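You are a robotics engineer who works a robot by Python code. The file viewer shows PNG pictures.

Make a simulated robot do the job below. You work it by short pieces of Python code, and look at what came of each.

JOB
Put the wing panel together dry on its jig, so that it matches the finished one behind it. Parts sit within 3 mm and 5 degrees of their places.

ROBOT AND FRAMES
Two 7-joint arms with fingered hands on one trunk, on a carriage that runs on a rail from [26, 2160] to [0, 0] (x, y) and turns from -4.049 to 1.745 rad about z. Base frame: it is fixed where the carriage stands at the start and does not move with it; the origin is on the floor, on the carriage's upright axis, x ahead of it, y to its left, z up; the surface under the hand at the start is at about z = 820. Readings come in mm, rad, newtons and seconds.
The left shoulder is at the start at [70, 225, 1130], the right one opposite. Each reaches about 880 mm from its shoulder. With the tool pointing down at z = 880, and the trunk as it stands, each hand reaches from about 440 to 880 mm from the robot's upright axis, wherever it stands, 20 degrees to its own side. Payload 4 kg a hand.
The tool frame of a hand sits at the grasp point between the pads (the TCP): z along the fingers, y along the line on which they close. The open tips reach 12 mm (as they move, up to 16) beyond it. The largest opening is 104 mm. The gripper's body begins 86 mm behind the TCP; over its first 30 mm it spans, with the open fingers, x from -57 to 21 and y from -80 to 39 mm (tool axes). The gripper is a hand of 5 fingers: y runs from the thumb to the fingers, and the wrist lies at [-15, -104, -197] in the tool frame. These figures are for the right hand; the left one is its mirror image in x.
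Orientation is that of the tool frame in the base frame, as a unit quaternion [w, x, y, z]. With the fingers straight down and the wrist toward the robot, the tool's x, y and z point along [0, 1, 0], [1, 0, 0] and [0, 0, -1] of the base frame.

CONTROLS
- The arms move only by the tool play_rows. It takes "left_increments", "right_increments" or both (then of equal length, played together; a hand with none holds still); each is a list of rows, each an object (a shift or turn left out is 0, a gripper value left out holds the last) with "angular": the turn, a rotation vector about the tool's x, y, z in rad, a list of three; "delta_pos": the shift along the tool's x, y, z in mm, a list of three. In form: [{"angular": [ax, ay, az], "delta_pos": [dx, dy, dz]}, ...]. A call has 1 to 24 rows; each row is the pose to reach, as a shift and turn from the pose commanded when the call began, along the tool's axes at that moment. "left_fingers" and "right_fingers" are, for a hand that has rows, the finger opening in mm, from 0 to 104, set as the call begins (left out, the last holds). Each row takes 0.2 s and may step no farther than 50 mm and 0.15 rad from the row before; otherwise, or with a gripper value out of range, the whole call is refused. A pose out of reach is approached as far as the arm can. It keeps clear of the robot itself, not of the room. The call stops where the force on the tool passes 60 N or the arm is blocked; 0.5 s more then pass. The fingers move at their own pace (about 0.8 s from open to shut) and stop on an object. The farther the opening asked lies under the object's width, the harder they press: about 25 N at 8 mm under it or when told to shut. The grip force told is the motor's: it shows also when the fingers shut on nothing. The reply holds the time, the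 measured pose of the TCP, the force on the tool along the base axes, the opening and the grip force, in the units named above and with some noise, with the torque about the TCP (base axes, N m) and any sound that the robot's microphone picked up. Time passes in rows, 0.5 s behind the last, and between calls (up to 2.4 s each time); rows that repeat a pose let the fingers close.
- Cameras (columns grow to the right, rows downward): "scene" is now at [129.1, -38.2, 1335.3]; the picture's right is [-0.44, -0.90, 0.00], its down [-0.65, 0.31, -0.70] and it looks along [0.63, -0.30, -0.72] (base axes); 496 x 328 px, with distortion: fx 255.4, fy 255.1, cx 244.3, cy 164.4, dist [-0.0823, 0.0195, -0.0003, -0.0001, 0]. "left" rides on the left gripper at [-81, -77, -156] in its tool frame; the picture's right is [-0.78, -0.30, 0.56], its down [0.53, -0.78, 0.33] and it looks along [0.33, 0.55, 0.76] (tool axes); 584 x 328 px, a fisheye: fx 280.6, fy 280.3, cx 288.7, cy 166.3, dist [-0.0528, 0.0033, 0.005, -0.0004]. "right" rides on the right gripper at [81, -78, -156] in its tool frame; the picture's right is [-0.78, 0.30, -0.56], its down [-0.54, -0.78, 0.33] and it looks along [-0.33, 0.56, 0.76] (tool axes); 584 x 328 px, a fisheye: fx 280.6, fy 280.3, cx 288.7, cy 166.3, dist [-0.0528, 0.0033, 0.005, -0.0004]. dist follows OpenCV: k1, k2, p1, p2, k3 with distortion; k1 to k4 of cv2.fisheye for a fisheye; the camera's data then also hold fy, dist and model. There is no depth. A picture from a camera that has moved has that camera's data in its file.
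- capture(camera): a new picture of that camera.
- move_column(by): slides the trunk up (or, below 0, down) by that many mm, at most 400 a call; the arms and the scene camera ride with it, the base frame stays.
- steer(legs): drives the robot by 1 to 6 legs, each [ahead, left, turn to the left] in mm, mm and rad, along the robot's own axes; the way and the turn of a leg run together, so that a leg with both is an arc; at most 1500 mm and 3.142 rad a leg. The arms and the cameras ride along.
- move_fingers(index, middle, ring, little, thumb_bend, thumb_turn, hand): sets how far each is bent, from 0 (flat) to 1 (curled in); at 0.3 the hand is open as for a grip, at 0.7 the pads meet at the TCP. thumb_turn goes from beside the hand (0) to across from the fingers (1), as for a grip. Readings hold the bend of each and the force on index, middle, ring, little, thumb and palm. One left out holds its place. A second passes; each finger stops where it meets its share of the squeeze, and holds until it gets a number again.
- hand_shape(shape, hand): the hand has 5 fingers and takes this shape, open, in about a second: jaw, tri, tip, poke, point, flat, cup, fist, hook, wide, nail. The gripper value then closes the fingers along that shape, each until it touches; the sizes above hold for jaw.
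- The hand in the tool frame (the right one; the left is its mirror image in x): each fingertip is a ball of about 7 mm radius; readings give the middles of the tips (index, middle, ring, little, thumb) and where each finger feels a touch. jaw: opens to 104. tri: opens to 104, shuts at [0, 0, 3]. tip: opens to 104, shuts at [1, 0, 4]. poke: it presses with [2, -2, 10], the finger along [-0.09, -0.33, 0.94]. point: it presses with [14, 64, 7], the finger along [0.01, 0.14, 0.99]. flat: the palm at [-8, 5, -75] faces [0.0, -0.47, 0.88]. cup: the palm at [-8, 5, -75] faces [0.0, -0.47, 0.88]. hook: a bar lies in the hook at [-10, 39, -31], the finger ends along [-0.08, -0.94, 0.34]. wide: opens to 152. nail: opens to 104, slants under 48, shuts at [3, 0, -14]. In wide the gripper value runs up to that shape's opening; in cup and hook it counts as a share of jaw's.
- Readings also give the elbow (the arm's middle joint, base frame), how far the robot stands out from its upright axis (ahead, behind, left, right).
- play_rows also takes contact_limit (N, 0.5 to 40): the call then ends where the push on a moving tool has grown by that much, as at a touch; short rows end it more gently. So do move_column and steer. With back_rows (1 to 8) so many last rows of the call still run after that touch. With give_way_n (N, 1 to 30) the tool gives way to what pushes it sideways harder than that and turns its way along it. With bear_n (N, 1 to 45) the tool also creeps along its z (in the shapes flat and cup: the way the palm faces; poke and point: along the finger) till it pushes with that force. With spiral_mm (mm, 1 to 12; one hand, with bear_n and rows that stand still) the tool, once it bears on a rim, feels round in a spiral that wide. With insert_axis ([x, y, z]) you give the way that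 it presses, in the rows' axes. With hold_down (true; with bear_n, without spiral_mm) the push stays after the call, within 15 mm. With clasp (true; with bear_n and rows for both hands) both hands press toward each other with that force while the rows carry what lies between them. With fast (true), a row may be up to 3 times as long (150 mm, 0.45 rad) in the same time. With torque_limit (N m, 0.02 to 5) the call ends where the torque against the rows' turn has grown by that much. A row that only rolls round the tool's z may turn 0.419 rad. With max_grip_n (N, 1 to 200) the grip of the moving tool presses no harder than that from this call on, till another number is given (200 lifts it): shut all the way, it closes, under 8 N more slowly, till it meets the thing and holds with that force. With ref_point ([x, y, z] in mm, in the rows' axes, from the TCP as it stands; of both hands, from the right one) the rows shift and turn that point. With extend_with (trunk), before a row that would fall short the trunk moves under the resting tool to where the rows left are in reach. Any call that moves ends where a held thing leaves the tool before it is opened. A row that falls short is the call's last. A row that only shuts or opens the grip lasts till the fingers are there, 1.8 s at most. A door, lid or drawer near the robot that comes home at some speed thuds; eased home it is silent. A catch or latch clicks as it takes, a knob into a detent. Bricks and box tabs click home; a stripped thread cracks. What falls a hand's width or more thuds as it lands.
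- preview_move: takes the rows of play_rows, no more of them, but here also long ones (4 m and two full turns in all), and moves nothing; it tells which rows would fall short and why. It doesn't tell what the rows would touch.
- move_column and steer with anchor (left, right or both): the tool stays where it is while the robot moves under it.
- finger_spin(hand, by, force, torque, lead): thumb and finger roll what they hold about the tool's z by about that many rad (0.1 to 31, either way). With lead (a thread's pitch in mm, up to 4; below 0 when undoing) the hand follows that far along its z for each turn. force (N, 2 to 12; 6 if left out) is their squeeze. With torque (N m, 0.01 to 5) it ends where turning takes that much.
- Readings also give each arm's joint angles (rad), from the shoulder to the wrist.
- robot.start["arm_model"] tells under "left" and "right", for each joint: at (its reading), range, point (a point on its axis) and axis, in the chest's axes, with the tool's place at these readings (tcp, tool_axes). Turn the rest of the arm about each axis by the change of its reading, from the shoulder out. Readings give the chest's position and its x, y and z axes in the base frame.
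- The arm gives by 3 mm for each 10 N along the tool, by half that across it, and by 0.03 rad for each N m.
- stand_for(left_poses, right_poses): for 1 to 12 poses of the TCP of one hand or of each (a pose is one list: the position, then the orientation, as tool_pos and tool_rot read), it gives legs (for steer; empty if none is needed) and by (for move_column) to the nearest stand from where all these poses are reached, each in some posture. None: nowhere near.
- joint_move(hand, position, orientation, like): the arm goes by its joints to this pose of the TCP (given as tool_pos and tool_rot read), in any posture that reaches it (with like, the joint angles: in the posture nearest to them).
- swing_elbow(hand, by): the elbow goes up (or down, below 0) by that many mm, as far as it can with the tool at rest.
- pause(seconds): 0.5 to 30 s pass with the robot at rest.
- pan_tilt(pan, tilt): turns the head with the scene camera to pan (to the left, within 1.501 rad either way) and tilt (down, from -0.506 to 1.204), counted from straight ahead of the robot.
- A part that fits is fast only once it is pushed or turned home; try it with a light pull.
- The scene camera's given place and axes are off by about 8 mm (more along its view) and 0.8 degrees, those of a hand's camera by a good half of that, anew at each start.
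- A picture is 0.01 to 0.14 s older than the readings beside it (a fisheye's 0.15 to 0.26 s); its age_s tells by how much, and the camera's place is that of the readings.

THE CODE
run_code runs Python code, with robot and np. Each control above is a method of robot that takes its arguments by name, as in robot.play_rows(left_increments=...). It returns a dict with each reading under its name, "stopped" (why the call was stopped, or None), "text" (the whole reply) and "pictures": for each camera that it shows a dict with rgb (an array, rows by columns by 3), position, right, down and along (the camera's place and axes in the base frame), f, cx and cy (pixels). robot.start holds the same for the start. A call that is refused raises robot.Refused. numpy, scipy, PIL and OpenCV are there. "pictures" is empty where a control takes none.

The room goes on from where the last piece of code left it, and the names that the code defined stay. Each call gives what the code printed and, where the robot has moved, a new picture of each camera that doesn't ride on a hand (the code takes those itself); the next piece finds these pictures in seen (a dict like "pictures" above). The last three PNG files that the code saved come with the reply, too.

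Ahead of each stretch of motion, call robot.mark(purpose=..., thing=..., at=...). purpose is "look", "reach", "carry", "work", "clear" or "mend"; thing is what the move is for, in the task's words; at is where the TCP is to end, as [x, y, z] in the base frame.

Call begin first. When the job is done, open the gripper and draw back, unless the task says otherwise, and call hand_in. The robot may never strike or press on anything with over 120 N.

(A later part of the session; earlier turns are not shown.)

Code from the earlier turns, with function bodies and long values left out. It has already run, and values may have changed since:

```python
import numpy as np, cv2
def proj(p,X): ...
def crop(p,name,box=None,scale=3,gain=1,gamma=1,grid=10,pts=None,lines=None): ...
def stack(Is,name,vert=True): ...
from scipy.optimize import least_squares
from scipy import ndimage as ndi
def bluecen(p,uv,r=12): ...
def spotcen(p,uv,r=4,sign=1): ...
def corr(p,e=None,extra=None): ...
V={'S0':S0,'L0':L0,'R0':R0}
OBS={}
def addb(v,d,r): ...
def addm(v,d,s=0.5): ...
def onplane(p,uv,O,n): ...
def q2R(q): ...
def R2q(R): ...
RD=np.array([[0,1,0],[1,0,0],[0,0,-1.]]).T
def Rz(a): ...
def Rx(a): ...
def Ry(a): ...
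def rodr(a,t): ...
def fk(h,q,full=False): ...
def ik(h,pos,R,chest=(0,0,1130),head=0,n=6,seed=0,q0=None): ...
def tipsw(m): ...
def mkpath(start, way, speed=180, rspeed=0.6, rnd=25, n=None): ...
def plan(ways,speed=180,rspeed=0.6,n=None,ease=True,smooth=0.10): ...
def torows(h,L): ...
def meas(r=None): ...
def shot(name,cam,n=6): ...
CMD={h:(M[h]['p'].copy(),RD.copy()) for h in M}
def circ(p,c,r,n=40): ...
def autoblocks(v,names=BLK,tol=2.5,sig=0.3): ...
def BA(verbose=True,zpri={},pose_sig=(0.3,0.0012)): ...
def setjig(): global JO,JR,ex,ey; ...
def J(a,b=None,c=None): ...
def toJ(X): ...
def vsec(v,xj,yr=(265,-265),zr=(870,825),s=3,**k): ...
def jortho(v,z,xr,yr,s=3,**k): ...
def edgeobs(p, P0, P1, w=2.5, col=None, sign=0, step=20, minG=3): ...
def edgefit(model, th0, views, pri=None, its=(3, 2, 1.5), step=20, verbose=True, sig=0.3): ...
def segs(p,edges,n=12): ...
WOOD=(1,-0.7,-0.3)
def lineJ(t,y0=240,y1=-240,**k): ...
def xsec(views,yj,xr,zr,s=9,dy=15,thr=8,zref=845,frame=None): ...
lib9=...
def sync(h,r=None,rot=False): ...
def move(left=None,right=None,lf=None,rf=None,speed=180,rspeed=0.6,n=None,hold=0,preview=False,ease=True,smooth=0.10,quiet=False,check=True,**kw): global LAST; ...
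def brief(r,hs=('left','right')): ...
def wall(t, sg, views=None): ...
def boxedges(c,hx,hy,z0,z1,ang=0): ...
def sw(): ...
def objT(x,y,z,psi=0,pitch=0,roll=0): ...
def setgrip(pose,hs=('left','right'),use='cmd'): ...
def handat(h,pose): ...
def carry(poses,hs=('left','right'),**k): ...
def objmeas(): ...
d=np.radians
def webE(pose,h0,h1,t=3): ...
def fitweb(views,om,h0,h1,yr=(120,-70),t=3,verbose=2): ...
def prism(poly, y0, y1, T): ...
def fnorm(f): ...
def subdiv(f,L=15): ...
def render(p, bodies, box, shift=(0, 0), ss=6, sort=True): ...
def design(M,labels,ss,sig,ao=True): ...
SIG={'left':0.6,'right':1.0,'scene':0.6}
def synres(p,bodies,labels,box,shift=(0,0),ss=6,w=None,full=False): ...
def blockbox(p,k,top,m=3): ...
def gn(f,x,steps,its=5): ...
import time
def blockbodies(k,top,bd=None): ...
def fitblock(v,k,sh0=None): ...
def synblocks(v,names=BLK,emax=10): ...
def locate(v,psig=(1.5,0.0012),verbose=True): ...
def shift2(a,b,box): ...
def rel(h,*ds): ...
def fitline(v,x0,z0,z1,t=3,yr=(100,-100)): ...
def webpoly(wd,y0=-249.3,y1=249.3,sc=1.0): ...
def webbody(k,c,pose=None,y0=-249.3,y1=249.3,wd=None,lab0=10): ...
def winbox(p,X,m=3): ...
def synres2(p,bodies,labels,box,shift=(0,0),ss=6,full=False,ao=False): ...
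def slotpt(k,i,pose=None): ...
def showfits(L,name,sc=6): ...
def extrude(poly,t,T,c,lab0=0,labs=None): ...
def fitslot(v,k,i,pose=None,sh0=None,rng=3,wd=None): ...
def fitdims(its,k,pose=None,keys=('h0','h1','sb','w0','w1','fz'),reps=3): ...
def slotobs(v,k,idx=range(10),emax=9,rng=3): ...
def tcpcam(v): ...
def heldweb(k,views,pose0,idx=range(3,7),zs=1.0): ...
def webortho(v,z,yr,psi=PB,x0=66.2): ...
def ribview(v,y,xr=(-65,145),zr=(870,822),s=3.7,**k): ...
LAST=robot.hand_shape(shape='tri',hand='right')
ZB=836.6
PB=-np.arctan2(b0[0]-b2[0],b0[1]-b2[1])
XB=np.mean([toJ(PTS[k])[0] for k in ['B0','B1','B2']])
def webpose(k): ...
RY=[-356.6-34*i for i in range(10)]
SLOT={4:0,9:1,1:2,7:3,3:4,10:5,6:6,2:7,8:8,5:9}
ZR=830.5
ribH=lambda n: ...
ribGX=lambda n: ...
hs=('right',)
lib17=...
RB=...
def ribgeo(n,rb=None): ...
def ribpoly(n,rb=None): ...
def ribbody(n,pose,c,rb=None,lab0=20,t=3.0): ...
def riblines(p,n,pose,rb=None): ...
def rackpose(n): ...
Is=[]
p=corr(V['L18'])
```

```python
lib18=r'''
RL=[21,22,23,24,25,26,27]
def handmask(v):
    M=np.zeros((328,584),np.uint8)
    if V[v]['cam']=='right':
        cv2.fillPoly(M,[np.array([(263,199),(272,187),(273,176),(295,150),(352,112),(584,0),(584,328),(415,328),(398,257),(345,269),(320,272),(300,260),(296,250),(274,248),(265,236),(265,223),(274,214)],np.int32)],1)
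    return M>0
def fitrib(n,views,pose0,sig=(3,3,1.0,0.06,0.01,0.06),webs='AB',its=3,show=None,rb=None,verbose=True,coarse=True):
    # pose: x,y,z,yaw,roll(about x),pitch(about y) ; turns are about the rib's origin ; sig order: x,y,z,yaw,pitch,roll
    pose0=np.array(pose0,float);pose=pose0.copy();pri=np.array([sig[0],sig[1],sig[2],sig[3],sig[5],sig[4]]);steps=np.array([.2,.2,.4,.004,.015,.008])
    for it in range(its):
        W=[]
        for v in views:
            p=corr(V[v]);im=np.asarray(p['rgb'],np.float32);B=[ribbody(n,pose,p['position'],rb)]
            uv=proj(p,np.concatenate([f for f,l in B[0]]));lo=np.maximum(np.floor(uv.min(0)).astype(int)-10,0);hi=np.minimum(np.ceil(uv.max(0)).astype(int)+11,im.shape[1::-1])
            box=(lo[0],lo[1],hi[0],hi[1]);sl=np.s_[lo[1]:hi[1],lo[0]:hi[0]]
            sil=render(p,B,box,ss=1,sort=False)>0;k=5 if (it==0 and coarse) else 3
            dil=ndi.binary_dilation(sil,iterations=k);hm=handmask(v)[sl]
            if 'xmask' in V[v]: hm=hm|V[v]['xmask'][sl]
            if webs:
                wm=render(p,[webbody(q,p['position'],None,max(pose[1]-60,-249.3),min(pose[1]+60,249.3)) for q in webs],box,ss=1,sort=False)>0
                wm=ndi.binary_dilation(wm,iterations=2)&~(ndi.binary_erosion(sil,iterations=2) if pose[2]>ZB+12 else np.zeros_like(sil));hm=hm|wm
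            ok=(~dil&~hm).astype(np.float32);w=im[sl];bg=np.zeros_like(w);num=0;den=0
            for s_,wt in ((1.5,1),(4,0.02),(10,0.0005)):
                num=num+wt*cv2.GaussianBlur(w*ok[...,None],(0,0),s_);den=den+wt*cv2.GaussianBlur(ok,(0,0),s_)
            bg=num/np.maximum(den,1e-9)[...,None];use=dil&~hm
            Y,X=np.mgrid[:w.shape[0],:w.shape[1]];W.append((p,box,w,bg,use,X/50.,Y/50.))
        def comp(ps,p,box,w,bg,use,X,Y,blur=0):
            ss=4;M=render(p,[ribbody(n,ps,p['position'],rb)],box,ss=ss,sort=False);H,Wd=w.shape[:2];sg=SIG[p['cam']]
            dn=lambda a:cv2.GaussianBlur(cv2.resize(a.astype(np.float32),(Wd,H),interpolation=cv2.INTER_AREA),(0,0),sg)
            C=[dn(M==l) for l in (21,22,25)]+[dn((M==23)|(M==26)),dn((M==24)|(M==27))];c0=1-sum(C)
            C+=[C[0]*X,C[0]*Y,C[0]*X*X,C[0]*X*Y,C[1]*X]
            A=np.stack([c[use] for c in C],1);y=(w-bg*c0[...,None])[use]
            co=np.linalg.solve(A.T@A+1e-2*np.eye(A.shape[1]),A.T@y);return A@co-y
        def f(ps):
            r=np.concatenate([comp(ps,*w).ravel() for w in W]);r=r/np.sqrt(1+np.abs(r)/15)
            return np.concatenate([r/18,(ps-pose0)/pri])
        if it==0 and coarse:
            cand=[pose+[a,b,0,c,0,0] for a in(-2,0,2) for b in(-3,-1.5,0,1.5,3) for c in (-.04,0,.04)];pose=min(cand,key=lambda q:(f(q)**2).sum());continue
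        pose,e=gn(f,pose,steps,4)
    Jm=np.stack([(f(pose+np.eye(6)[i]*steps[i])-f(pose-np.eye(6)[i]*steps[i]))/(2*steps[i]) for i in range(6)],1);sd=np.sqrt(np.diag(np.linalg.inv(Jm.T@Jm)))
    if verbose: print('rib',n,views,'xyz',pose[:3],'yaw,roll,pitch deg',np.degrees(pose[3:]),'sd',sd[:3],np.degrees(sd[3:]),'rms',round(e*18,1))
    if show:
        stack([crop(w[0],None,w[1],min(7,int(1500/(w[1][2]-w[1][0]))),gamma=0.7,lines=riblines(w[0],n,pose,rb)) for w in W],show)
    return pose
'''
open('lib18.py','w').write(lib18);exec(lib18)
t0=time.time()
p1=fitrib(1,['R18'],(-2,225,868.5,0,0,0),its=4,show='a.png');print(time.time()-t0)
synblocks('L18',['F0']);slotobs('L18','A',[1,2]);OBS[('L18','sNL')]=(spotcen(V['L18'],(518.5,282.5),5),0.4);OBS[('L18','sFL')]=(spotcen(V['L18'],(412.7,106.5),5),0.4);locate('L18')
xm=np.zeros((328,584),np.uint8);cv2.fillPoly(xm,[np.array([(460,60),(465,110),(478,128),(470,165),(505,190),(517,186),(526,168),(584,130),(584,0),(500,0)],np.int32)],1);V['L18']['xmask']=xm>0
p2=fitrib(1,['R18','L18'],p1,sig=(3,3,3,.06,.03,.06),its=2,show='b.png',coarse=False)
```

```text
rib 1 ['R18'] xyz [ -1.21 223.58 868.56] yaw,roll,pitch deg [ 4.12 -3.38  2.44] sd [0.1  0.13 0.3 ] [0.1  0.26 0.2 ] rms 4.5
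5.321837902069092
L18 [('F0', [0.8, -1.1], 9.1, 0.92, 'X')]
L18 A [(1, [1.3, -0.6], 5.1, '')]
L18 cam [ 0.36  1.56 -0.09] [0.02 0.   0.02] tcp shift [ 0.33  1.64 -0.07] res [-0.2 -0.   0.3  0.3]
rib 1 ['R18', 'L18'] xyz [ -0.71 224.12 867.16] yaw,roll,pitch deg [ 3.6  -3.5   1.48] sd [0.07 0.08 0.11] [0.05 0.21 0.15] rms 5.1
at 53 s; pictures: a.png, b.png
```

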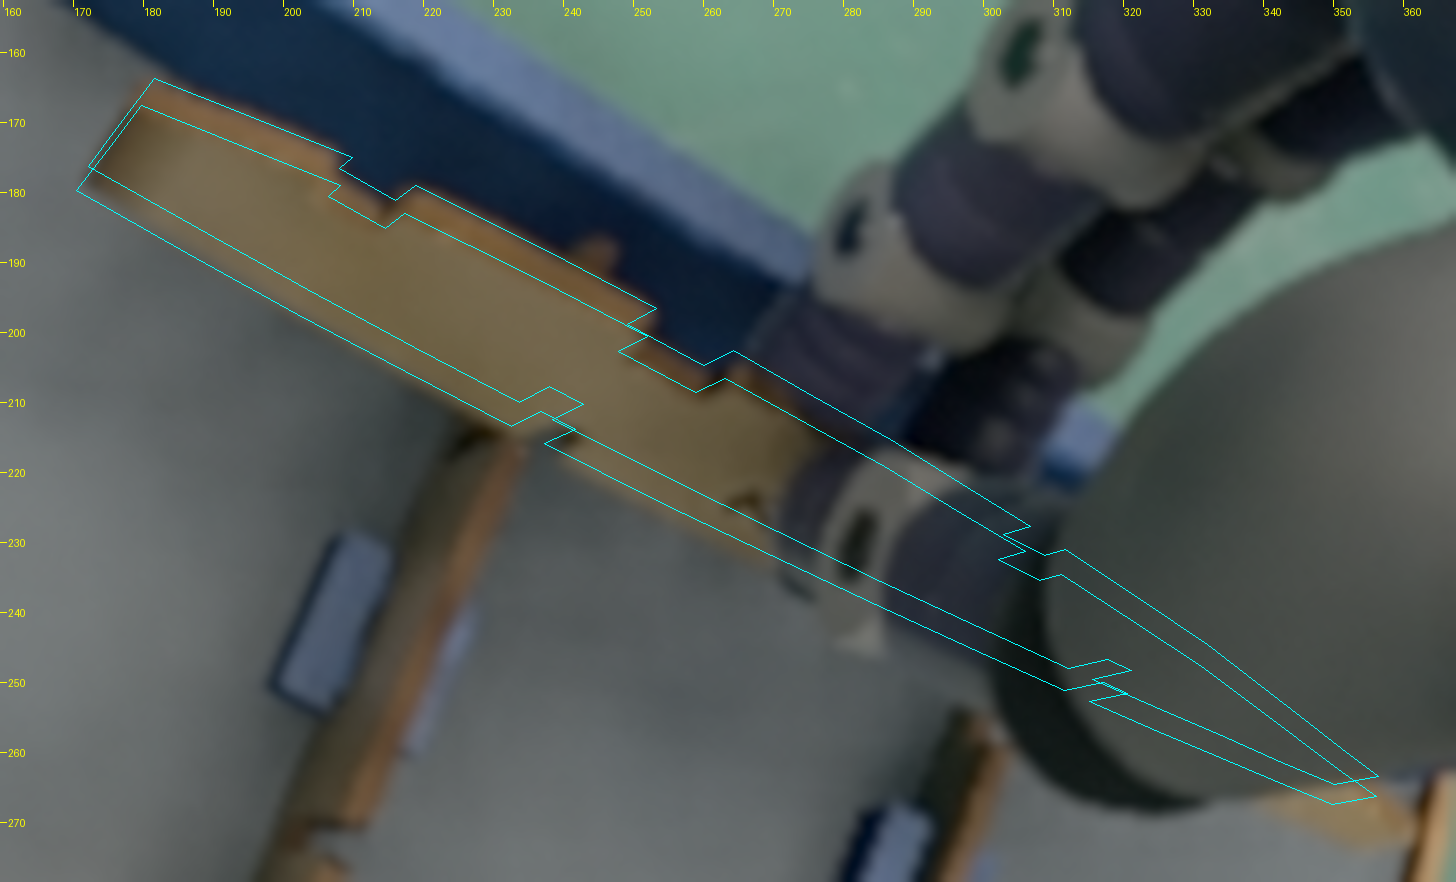

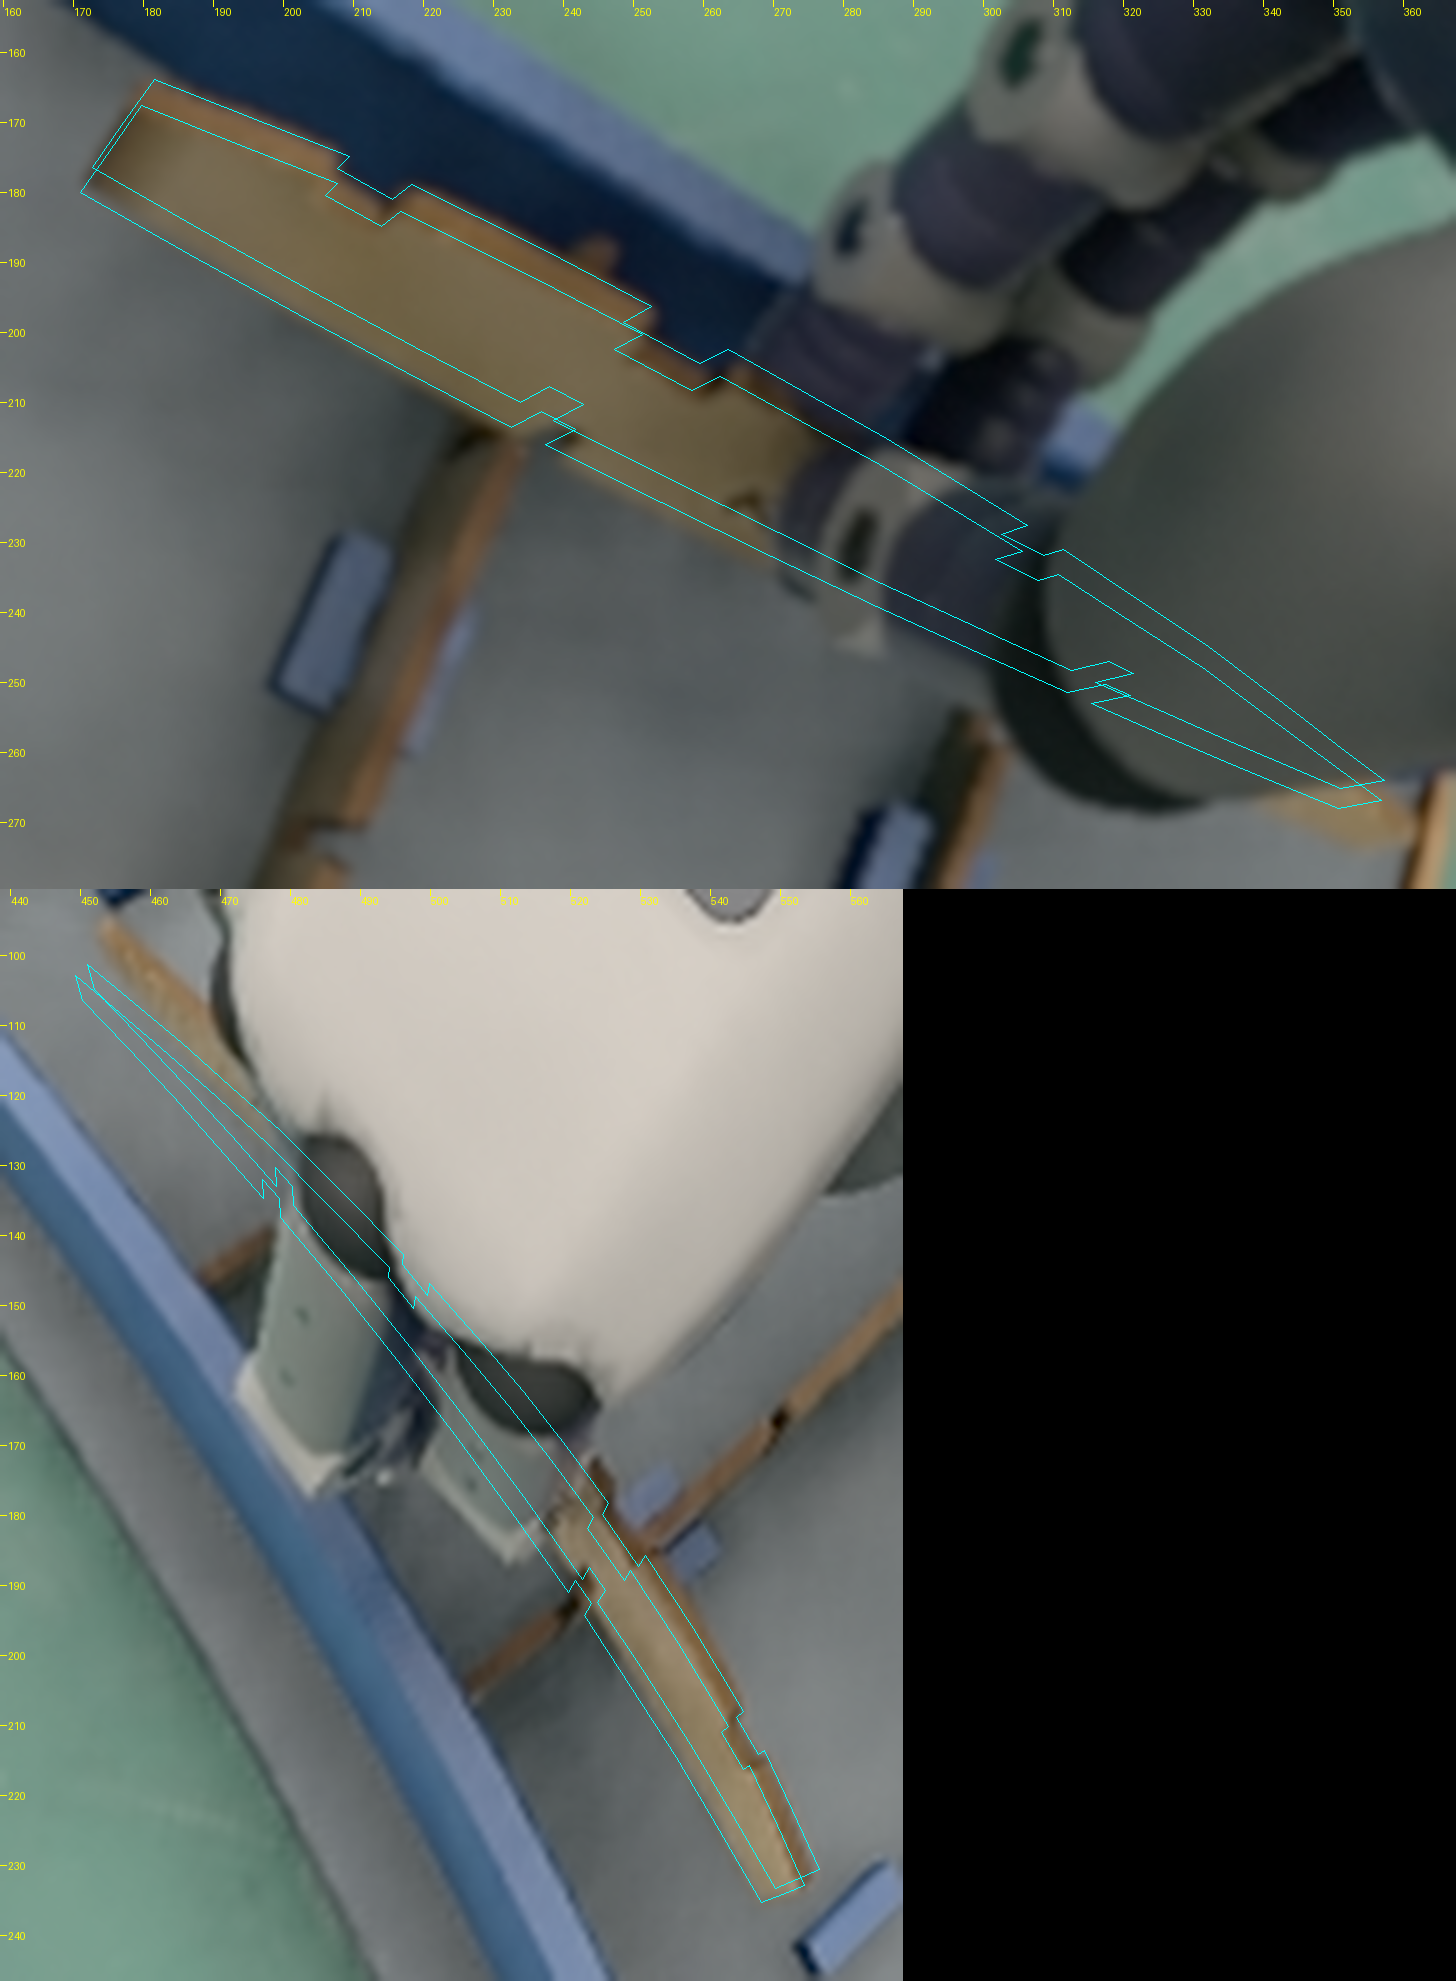

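```python
lib19=r'''
def ribedges(n,pose,c,rb=None,tail=True):
    O,Ro=objT(*pose);g=ribgeo(n,rb);T=g['top'];cl=Ro.T@(c-O);s=1.5*np.sign(cl[1]);P=lambda x,y,z:O+Ro@np.array([x,y,z]);E=[]
    sg=1 if s<0 else -1   # seen from -y, +x runs to the picture's right
    def add(a,b,inside,step=7,tag=''): E.append(dict(a=P(*a),b=P(*b),col=WOOD,sign=inside*sg,step=step,tag=tag))
    add((g['xn']+2,s,0),(-7,s,0),-1,tag='bn');add((5,s,0),(g['xw']-8,s,0),-1,tag='bm');add((g['xw']+6,s,0),(g['xt']-1,s,0),-1,step=5,tag='bt')
    for a,b,t in ((g['xn']+2,g['s1']-5,'tn'),(g['s1']+5,g['s1']/2,'t1'),(g['s1']/2,-6,'t2'),(g['s2']+5,g['xw'],'t3'),(g['xw'],g['xt']-2,'tt')): add((a,-s,T(a)),(b,-s,T(b)),1,tag=t)
    yy=s if cl[0]>g['xn'] else -s
    add((g['xn'],yy,2),(g['xn'],yy,T(g['xn'])-2),1,step=9,tag='nose')
    if cl[0]>g['xn']+60: add((g['xt'],s,0.5),(g['xt'],s,T(g['xt'])-0.5),-1,step=9,tag='tail')
    return E
def fitrib(n,views,pose0,sig=(3,3,1.0,0.06,0.06,0.01),webs='AB',its=(4.5,3,2,1.5),show=None,rb=None,verbose=True,minG=2.5):
    # pose: x,y,z,yaw,roll(about x),pitch(about y)
    pose0=np.array(pose0,float);pose=pose0.copy();cams={}
    for v in views:
        p=corr(V[v]);m=handmask(v)
        if 'xmask' in V[v]: m=m|V[v]['xmask']
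        if webs:
            wm=render(p,[webbody(q,p['position'],None,max(pose[1]-70,-249.3),min(pose[1]+70,249.3)) for q in webs],(0,0,m.shape[1],m.shape[0]),ss=1,sort=False)>0
            m=m|ndi.binary_dilation(wm,iterations=2)
        p['mask']=m;cams[v]=p
    for w in its:
        ob=[]
        for v,p in cams.items():
            for k,e in enumerate(ribedges(n,pose,p['position'],rb)):
                o=edgeobs(p,e['a'],e['b'],w,e['col'],e['sign'],e['step'],minG)
                if o: ob.append((v,k,e['tag'],np.array([x[0] for x in o]),np.array([x[1] for x in o]),np.array([x[2] for x in o])))
        def res(t,det=False):
            Es={v:ribedges(n,t,p['position'],rb) for v,p in cams.items()};r=[]
            for v,k,tag,tt,uv,nr in ob:
                e=Es[v][k];r.append(((proj(cams[v],e['a']+tt[:,None]*(e['b']-e['a']))-uv)*nr).sum(1)/(0.3 if tag[0]!='t' else 0.5))
            if det: return r
            return np.concatenate(r+[(t-pose0)/np.array(sig)])
        s=least_squares(res,pose,x_scale=[1,1,1,.01,.03,.02],loss='soft_l1',f_scale=1.5);pose=s.x
    sd=np.sqrt(np.diag(np.linalg.inv(s.jac.T@s.jac)))
    if verbose:
        print('rib',n,views,'xyz',pose[:3],'yaw,roll,pitch deg',np.degrees(pose[3:]),'sd',sd[:3],np.degrees(sd[3:]))
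        print('   ',' '.join('%s%s:%s'%(o[0][0],o[2],np.round(r*(0.3 if o[2][0]!='t' else 0.5),1).tolist()) for o,r in zip(ob,res(pose,True))))
    if show:
        Is=[]
        for v,p in cams.items():
            L=riblines(p,n,pose,rb);uv=np.concatenate(L);lo=np.maximum(uv.min(0).astype(int)-14,0);hi=np.minimum(uv.max(0).astype(int)+24,[584,328])
            Is.append(crop(p,None,(*lo,*hi),6 if len(views)==1 else 4.5,gamma=0.7,lines=L,grid=20))
        stack(Is,show,False)
    return pose
'''
open('lib19.py','w').write(lib19);exec(lib19)
p1=fitrib(1,['R18'],(-1,224,868.5,0.02,0,0),show='a.png')
p2=fitrib(1,['R18','L18'],p1,sig=(3,3,3,.06,.06,.03),show='b.png')
```

```text
rib 1 ['R18'] xyz [ -0.69 222.84 868.49] yaw,roll,pitch deg [ 1.2  -3.64 -0.15] sd [0.2  0.38 0.99] [0.26 0.54 0.56]
    Rbn:[0.1, 0.1, -0.0, -0.1, -0.0] Rbm:[-0.1, 0.0, -0.0] Rbt:[-0.0, 0.0] Rtn:[-0.7, -0.3] Rt1:[0.3, 0.5] Rnose:[-0.2, 0.2]
rib 1 ['R18', 'L18'] xyz [ -0.59 222.6  869.07] yaw,roll,pitch deg [ 1.29 -3.82 -0.01] sd [0.15 0.07 0.17] [0.06 0.38 0.16]
    Rbn:[0.1, 0.2, 0.0, -0.0, 0.0] Rbm:[-0.0, 0.0, 0.0] Rbt:[-0.0, -0.0] Rtn:[-0.8, -0.4] Rt1:[0.2, 0.3] Rnose:[0.0, 0.4] Lbn:[-0.1, -0.1, -0.1, -0.1, -0.0, 0.1] Lbt:[0.8, 0.3, 0.1, 0.1, 0.0, 0.1, -0.0, -0.4] Ltn:[0.6, 0.4] Lt1:[0.1, -0.0] Ltt:[-0.8, -0.8] Lnose:[0.2, 0.2]
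at 53 s; pictures: a.png, b.png
```

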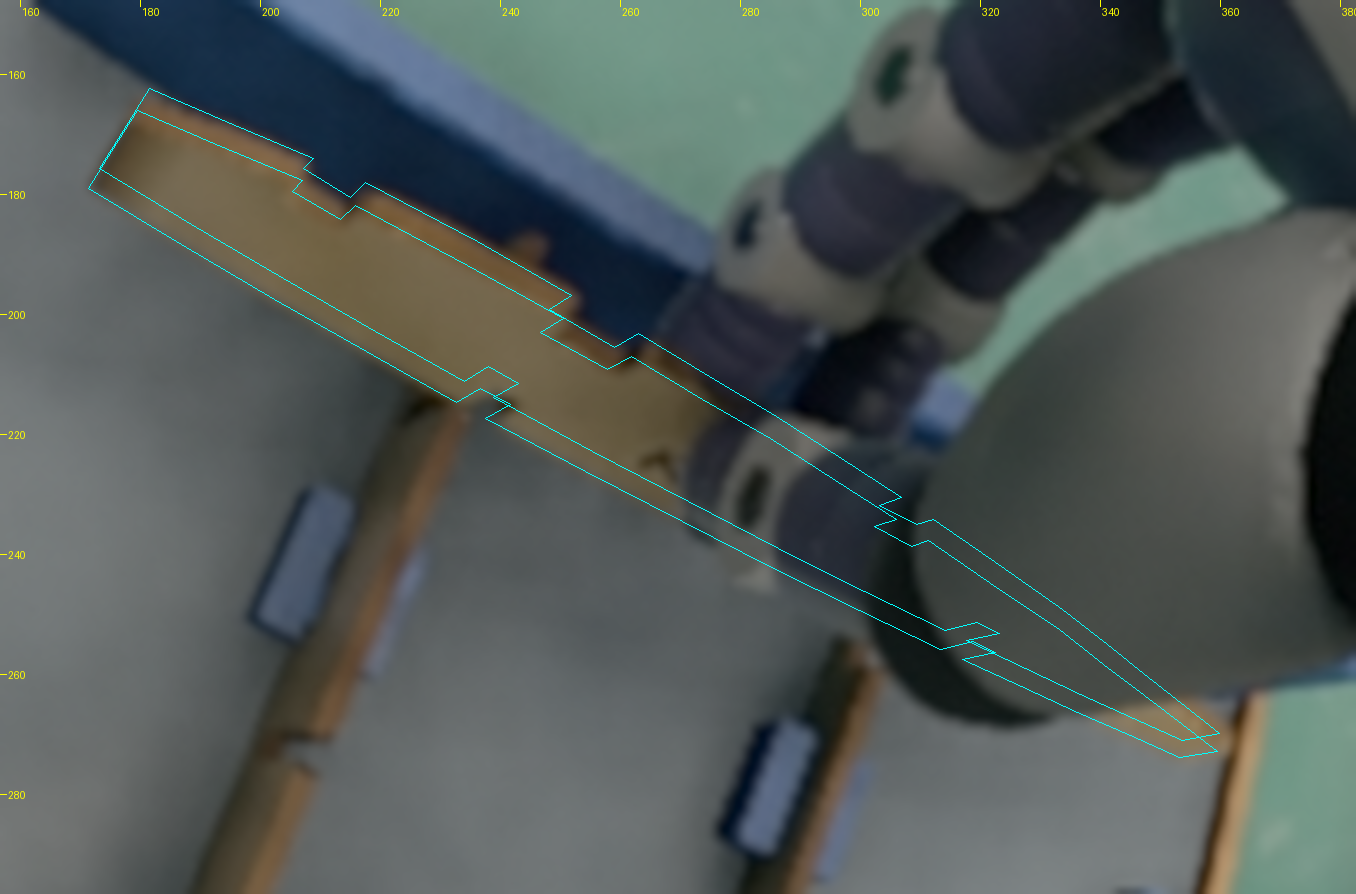

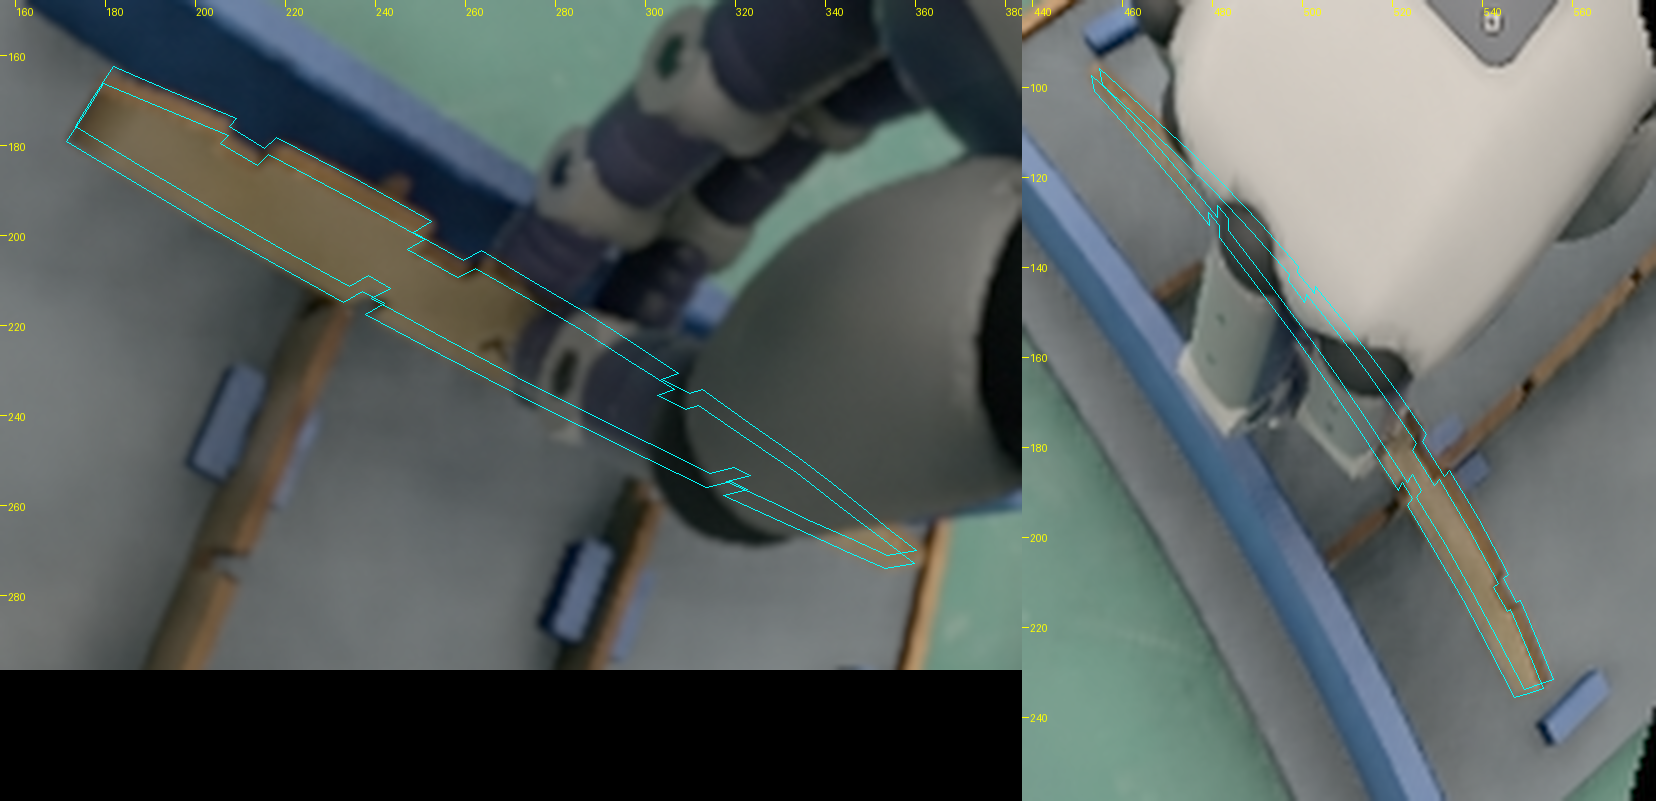

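```python
RB['fn']=0.69
p2[0]+=0.3
setgrip(tuple(p2),hs)
carry([(0,225,866,0,0,0),(0,225,ZB-1.5,0,0,0)],hs,speed=20,rspeed=0.12,contact_limit=4,ease=False,smooth=0.02)
LAST=robot.pause(seconds=0.5);brief(LAST,hs)
shot('R19','right');shot('L19','left')
slotobs('R19','A',[1]);slotobs('R19','B',[1]);synblocks('R19',['F0','T0']);locate('R19');print(toJ(tcpcam('R19')[0]))
zz=toJ(tcpcam('R19')[0])[2]-(900.74-869.0);print(zz)
p3=fitrib(1,['R19'],(0,225,zz,0,0,0),show='a.png')
crop(V['L19'],'b.png',(380,20,584,300),5,grid=20,gamma=0.7)
```

```text
STOPPED: stopped in row 11 (right hand): the force on the tool changed by as much as was asked; the commanded pose now lies on the row's line, as far along as the tool got
right J [ 24.24 226.2  874.6 ] err [0. 0. 0.] [ 0.08 -0.03  0.13] F [-0.5 -0.3  2.1] T [-0.01  0.01 -0.02] gap 0.1 grip 10.2 ff [5.8, 3.9, 0.1, 0.0, 9.7, 0.0]
  > stopped in row 11 (right hand): the force on the tool changed by as much as was asked; the commanded pose now lies on the row's line, as far along as the tool got
right J [ 24.24 226.   874.6 ] err [ 0.  -0.2  0. ] [ 0.08 -0.03  0.13] F [ 0.2 -0.5  1.3] T [ 0.03 -0.02 -0.06] gap 0.1 grip 9.9 ff [6.0, 3.8, 0.1, 0.0, 9.7, 0.1]
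R19 A [(1, [-2.7, 1.2], 3.8, '')]
R19 B [(1, [-1.1, 0.7], 3.0, '')]
R19 [('F0', [-1.2, 0.4], 3.0, 0.93, ''), ('T0', [-0.1, 1.0], 17.2, 0.69, 'X')]
R19 cam [0.8  0.84 0.38] [-0.01  0.    0.04] tcp shift [0.74 0.86 0.35] res [ 1.  -0.5 -0.2  0.1 -0.3  0.2]
[ 23.85 225.45 875.55]
843.8108544587865
rib 1 ['R19'] xyz [  1.65 224.97 843.82] yaw,roll,pitch deg [ 0.54 -0.91 -0.18] sd [0.21 0.45 0.99] [0.28 0.53 0.57]
    Rbn:[0.1, 0.1, -0.1, -0.0, 0.1, 0.1] Rbm:[-0.1, -0.0] Rbt:[-0.1, 0.1] Rtn:[-0.6, -0.3] Rt1:[0.2, 0.5] Rnose:[-0.2, 0.2]
at 56 s; pictures: scene, a.png, b.png
```

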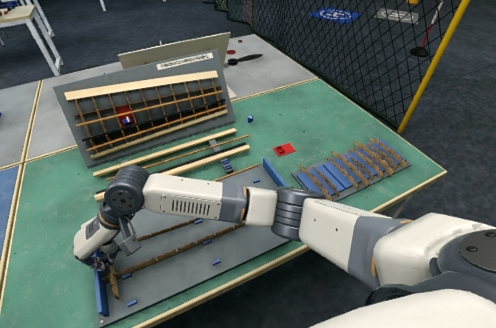

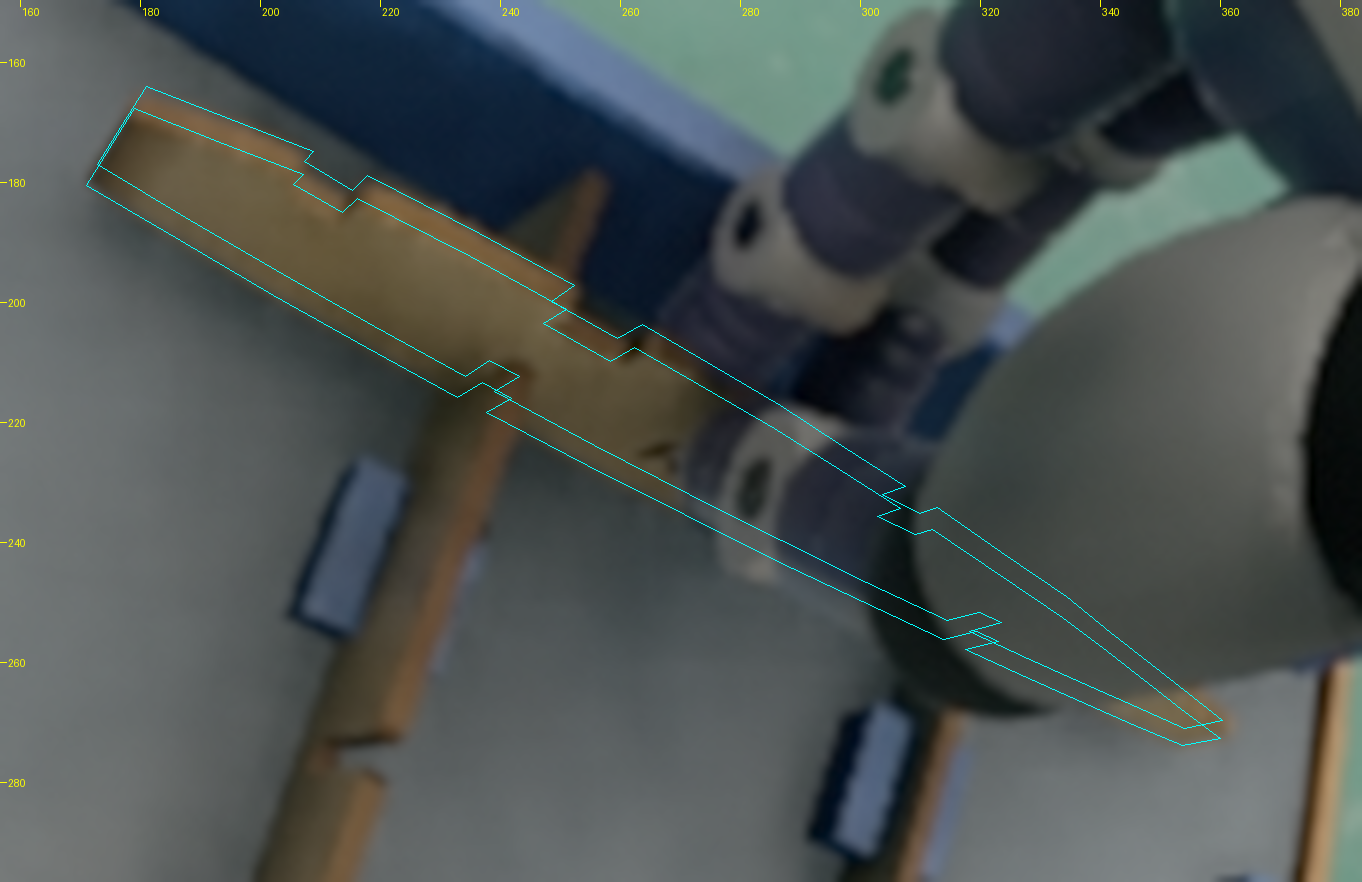

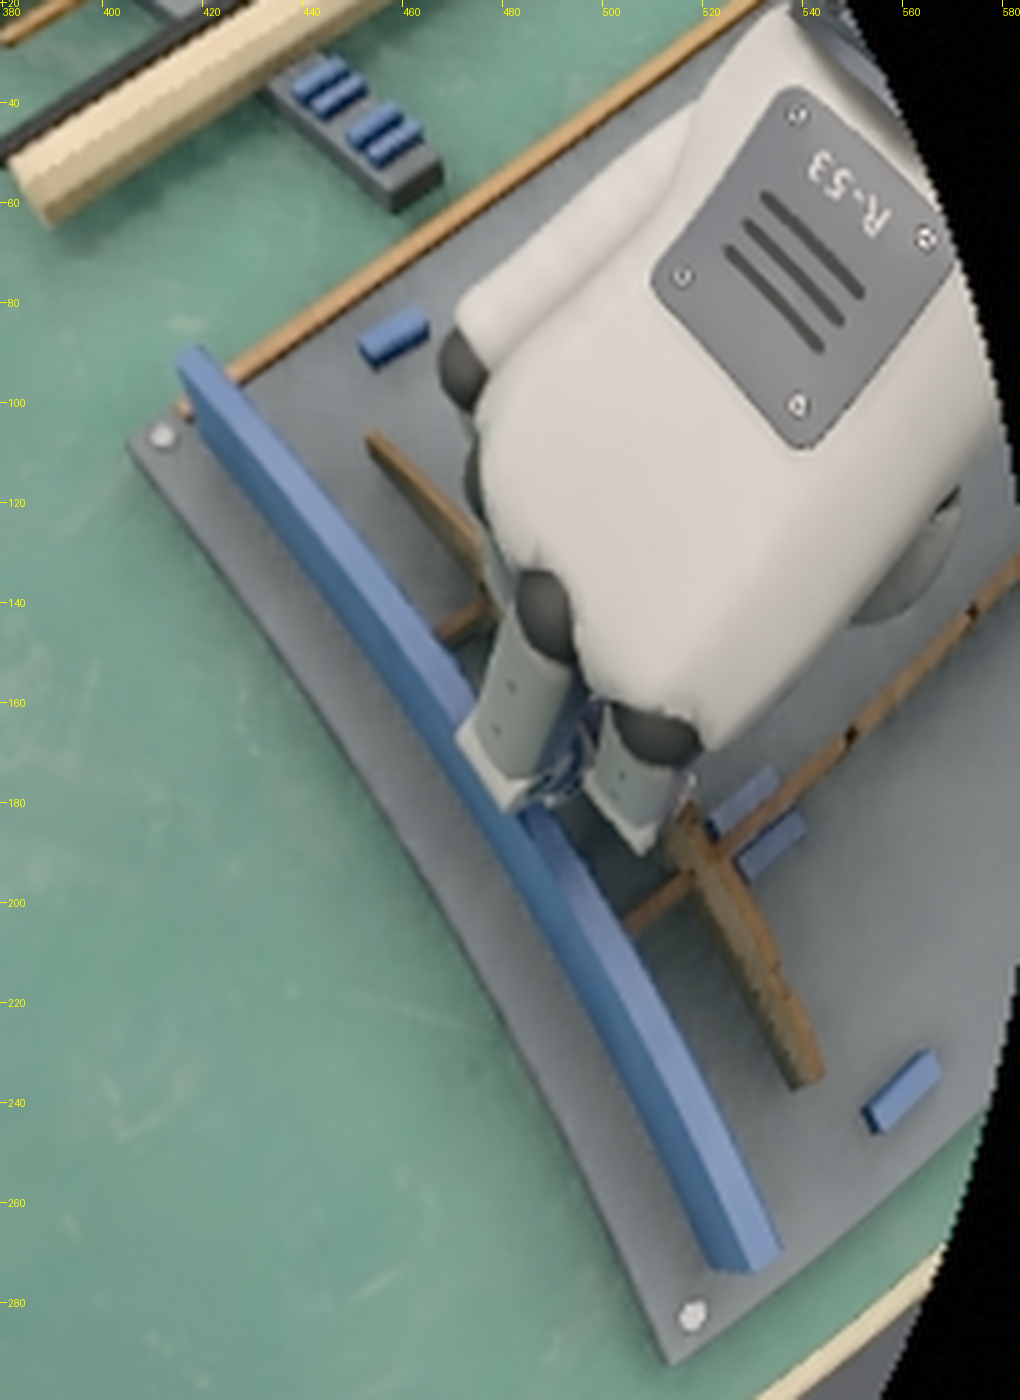

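```python
move(right=rel('right',(-1.6,-0.3,0.3),(-1.6,-0.3,-9)),speed=12,contact_limit=5,ease=False,smooth=0)
LAST=robot.pause(seconds=0.5);brief(LAST,hs)
shot('R20','right');shot('L20','left')
slotobs('R20','A',[1]);slotobs('R20','B',[1]);synblocks('R20',['F0']);locate('R20');print(toJ(tcpcam('R20')[0]))
zz=toJ(tcpcam('R20')[0])[2]-(900.74-869.0);print(zz)
p3=fitrib(1,['R20'],(0,225,zz,0,0,0),show='a.png')
crop(V['L20'],'b.png',(420,80,584,280),6,grid=20,gamma=0.7)
```

```text
STOPPED: stopped in row 5 (right hand): the force on the tool changed by as much as was asked; the commanded pose now lies on the row's line, as far along as the tool got
right J [ 21.68 223.07 869.5 ] err [0. 0. 0.] [ 0.08 -0.03  0.02] F [ 0.8 -2.7  1.8] T [ 0.06 -0.01 -0.03] gap 0.1 grip 10.2 ff [5.6, 6.9, 0.0, 0.0, 9.8, 0.0]
  > stopped in row 5 (right hand): the force on the tool changed by as much as was asked; the commanded pose now lies on the row's line, as far along as the tool got
right J [ 21.68 223.17 869.5 ] err [-0.   0.1  0. ] [ 0.08 -0.03  0.13] F [ 0.  -1.7  0.7] T [ 0.05  0.   -0.02] gap 0.1 grip 10.0 ff [5.4, 7.1, 0.1, 0.1, 9.9, 0.0]
R20 A [(1, [-1.7, 1.2], 4.3, '')]
R20 B [(1, [-0.8, 0.7], 3.1, '')]
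R20 [('F0', [-0.5, -1.0], 3.0, 0.91, '')]
R20 cam [ 0.84  0.34 -0.36] [-0.03 -0.03  0.19] tcp shift [ 0.64  0.54 -0.36] res [ 0.6 -1.   0.  -0.1 -0.5  0.5]
[ 21.84 225.1  868.54]
836.8007571167049
rib 1 ['R20'] xyz [ -0.18 224.3  836.75] yaw,roll,pitch deg [ 0.91  0.03 -0.21] sd [0.22 0.45 0.99] [0.27 0.51 0.58]
    Rbn:[0.1, -0.1, -0.1, 0.0, 0.1, 0.0] Rbt:[-0.1, 0.0] Rtn:[-0.5, -0.2] Rt1:[0.1, 0.5] Rnose:[-0.2, 0.3]
at 59 s; pictures: scene, a.png, b.png
```

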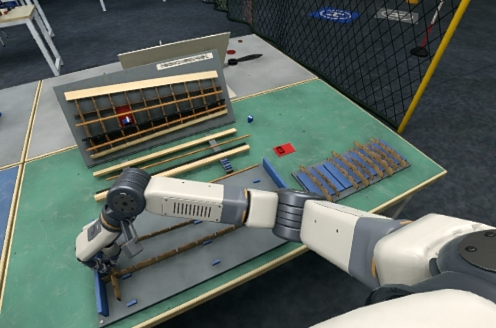

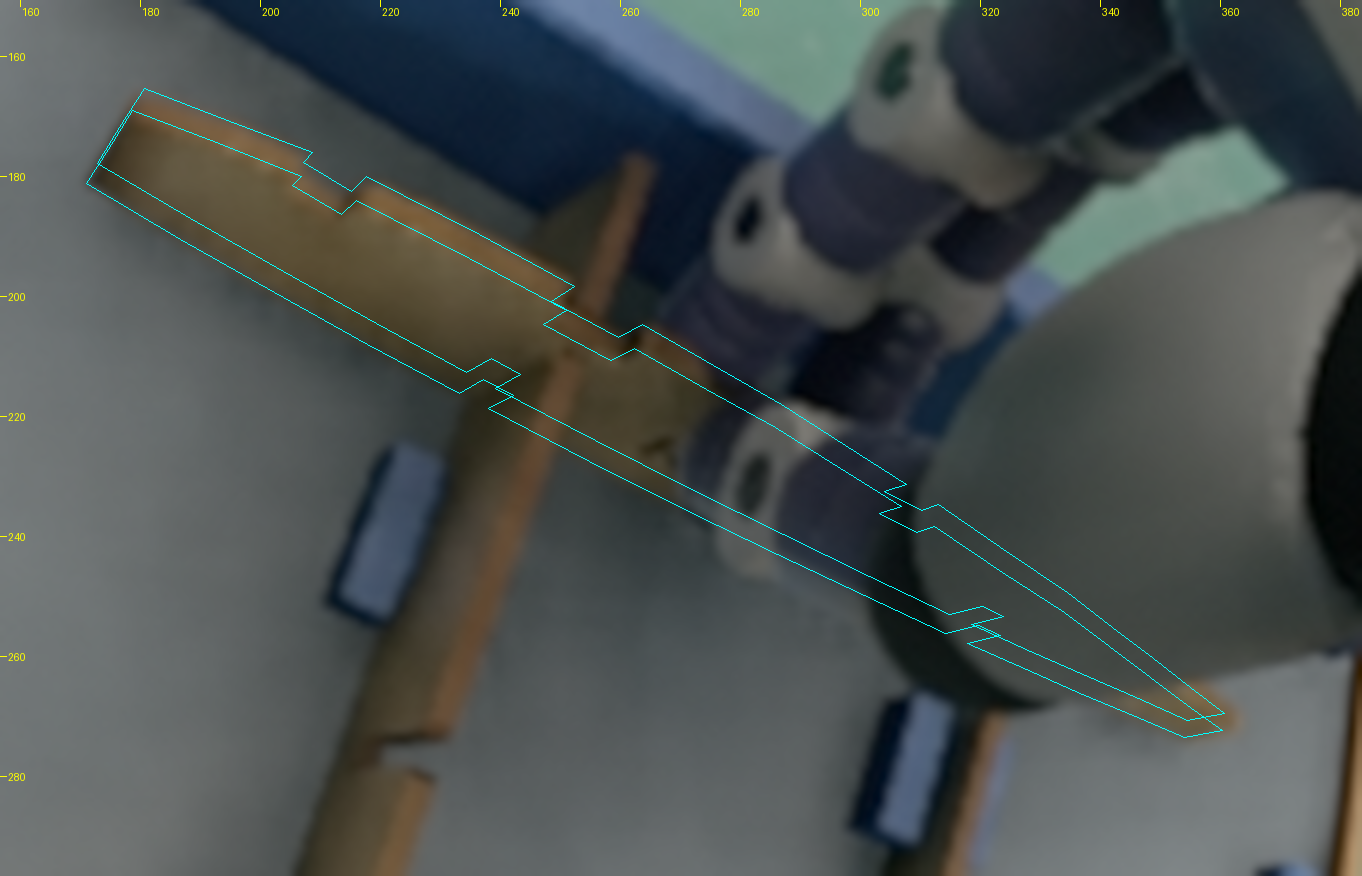

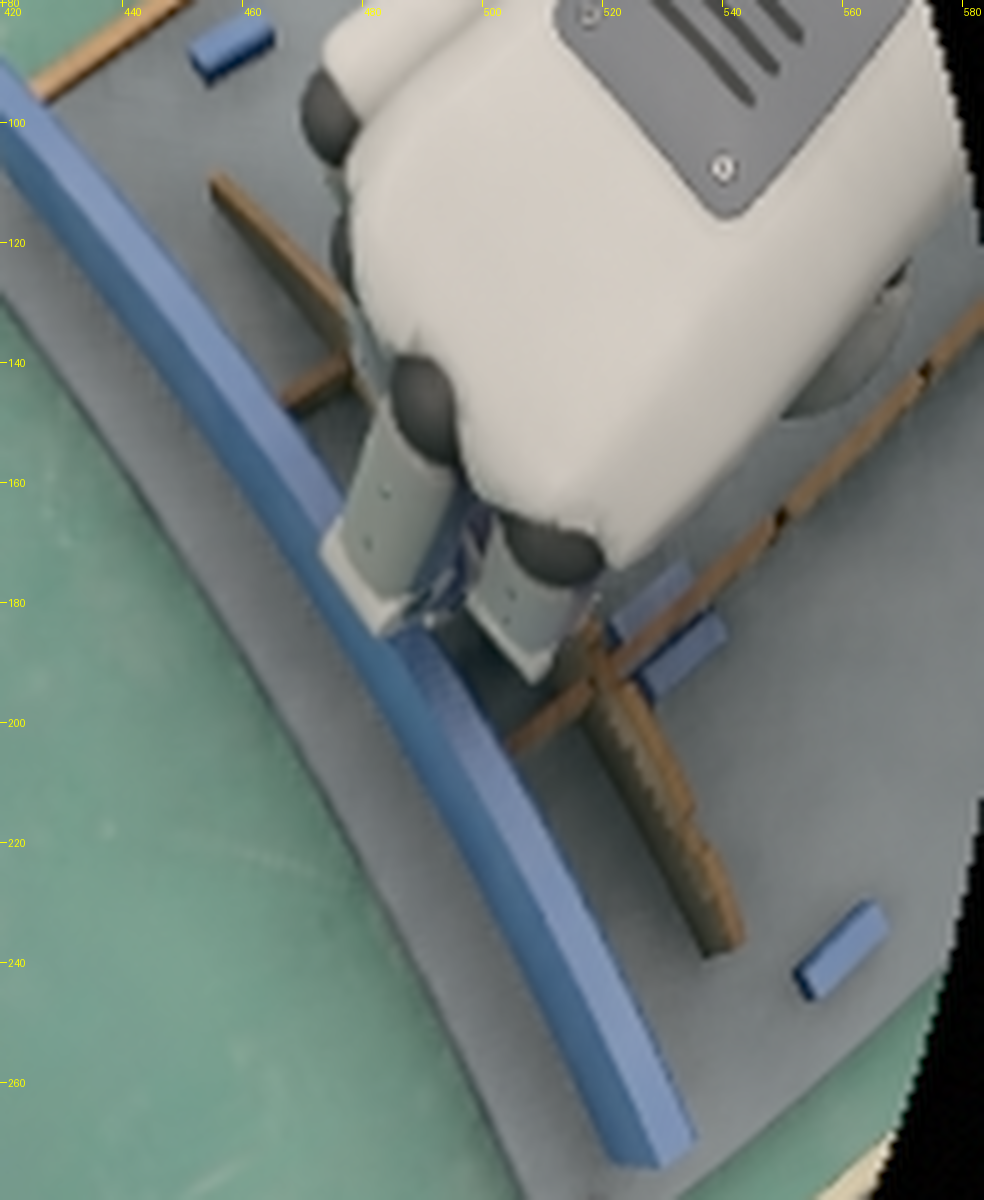

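```python
lib20=lib9.replace("""            for h in L: sync(h,r,rot=short or 'give_way_n' in kw)
""","""            for h in L:
                if "lies on the row's line" in r['text'] and not short:
                    pts=np.array([C0[h][0]]+[q[0] for q in L[h][s:s+24]]);Rs_=[C0[h][1]]+[q[1] for q in L[h][s:s+24]]
                    import re
                    k=int(re.search(r'stopped in row (\\d+)',r['text']).group(1));m_=np.array(r[h+'_tool_pos']);best=None
                    for j in range(max(0,k-3),min(k,len(pts)-1)):
                        e_=pts[j+1]-pts[j];t_=np.clip((m_-pts[j])@e_/max(e_@e_,1e-9),0,1);q_=pts[j]+t_*e_
                        if best is None or np.linalg.norm(q_-m_)<best[0]: best=(np.linalg.norm(q_-m_),q_,Rs_[j+1] if t_>.5 else Rs_[j])
                    CMD[h]=(best[1],best[2])
                else: sync(h,r,rot=short or 'give_way_n' in kw)
""").replace("        r=robot.play_rows(**a,**kw);LAST=r\n","        C0=dict(CMD);r=robot.play_rows(**a,**kw);LAST=r\n").replace("if l.strip() and not l.startswith(known)","if l.strip() and not l.startswith(known+('stopped in row',))")
open('lib9.py','w').write(lib20);exec(lib20)
pc,Rc=handat('right',(0,225,ZB,0,0,0));pj=toJ(pc)+[-1.6,-0.3,0];pj[2]=868.6;print(pj)
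CMD['right']=(J(pj),Rc)
RPc=JR@Rz(d(-1.3))@Rx(d(3.8))@Rz(np.pi/2)@RD
for n_ in (3,10,6):
    q,e,m=ik('right',J(ribGX(n_),RY[SLOT[n_]],ZR+ribH(n_)),RPc,LAST['chest position'],q0=[0.62,1.2,-0.54,1.2,1.9,-1.65,-1.66],n=3);print(n_,q,e,m)
robot.mark(purpose='clear',thing='rib 1',at=J(22,222,900).tolist())
move(right=rel('right',(0,-1,1),(0,-1.2,3),(0,-1.5,9)),rf=8,n=4,ease=False,smooth=0)
shot('R21','right')
crop(V['R21'],'a.png',(130,90,380,310),5,grid=20,gamma=0.7)
```

```text
[ 22.74 224.56 868.6 ]
3 [ 0.93  1.13 -1.12  0.7   2.14 -1.63 -2.09] 0.001399311386952864 0.3818980834071932
10 [ 1.04  1.   -1.23  0.33  2.13 -1.74 -2.29] 0.010650134830770895 0.2651720867977718
6 [ 1.07  0.93 -0.84  0.12  1.69 -1.8  -2.4 ] 7.5198678971821 0.08793163043234231
right J [ 21.77 223.87 877.4 ] err [-0.97  0.81 -0.2 ] [-0.04 -0.14  0.13] F [-0.2 -0.3  0. ] T [ 0.01 -0.01  0.  ] gap 8.3 grip 0.1 ff [0.1, 0.1, 0.0, 0.0, 0.0, 0.0]
at 60 s; pictures: scene, a.png
```

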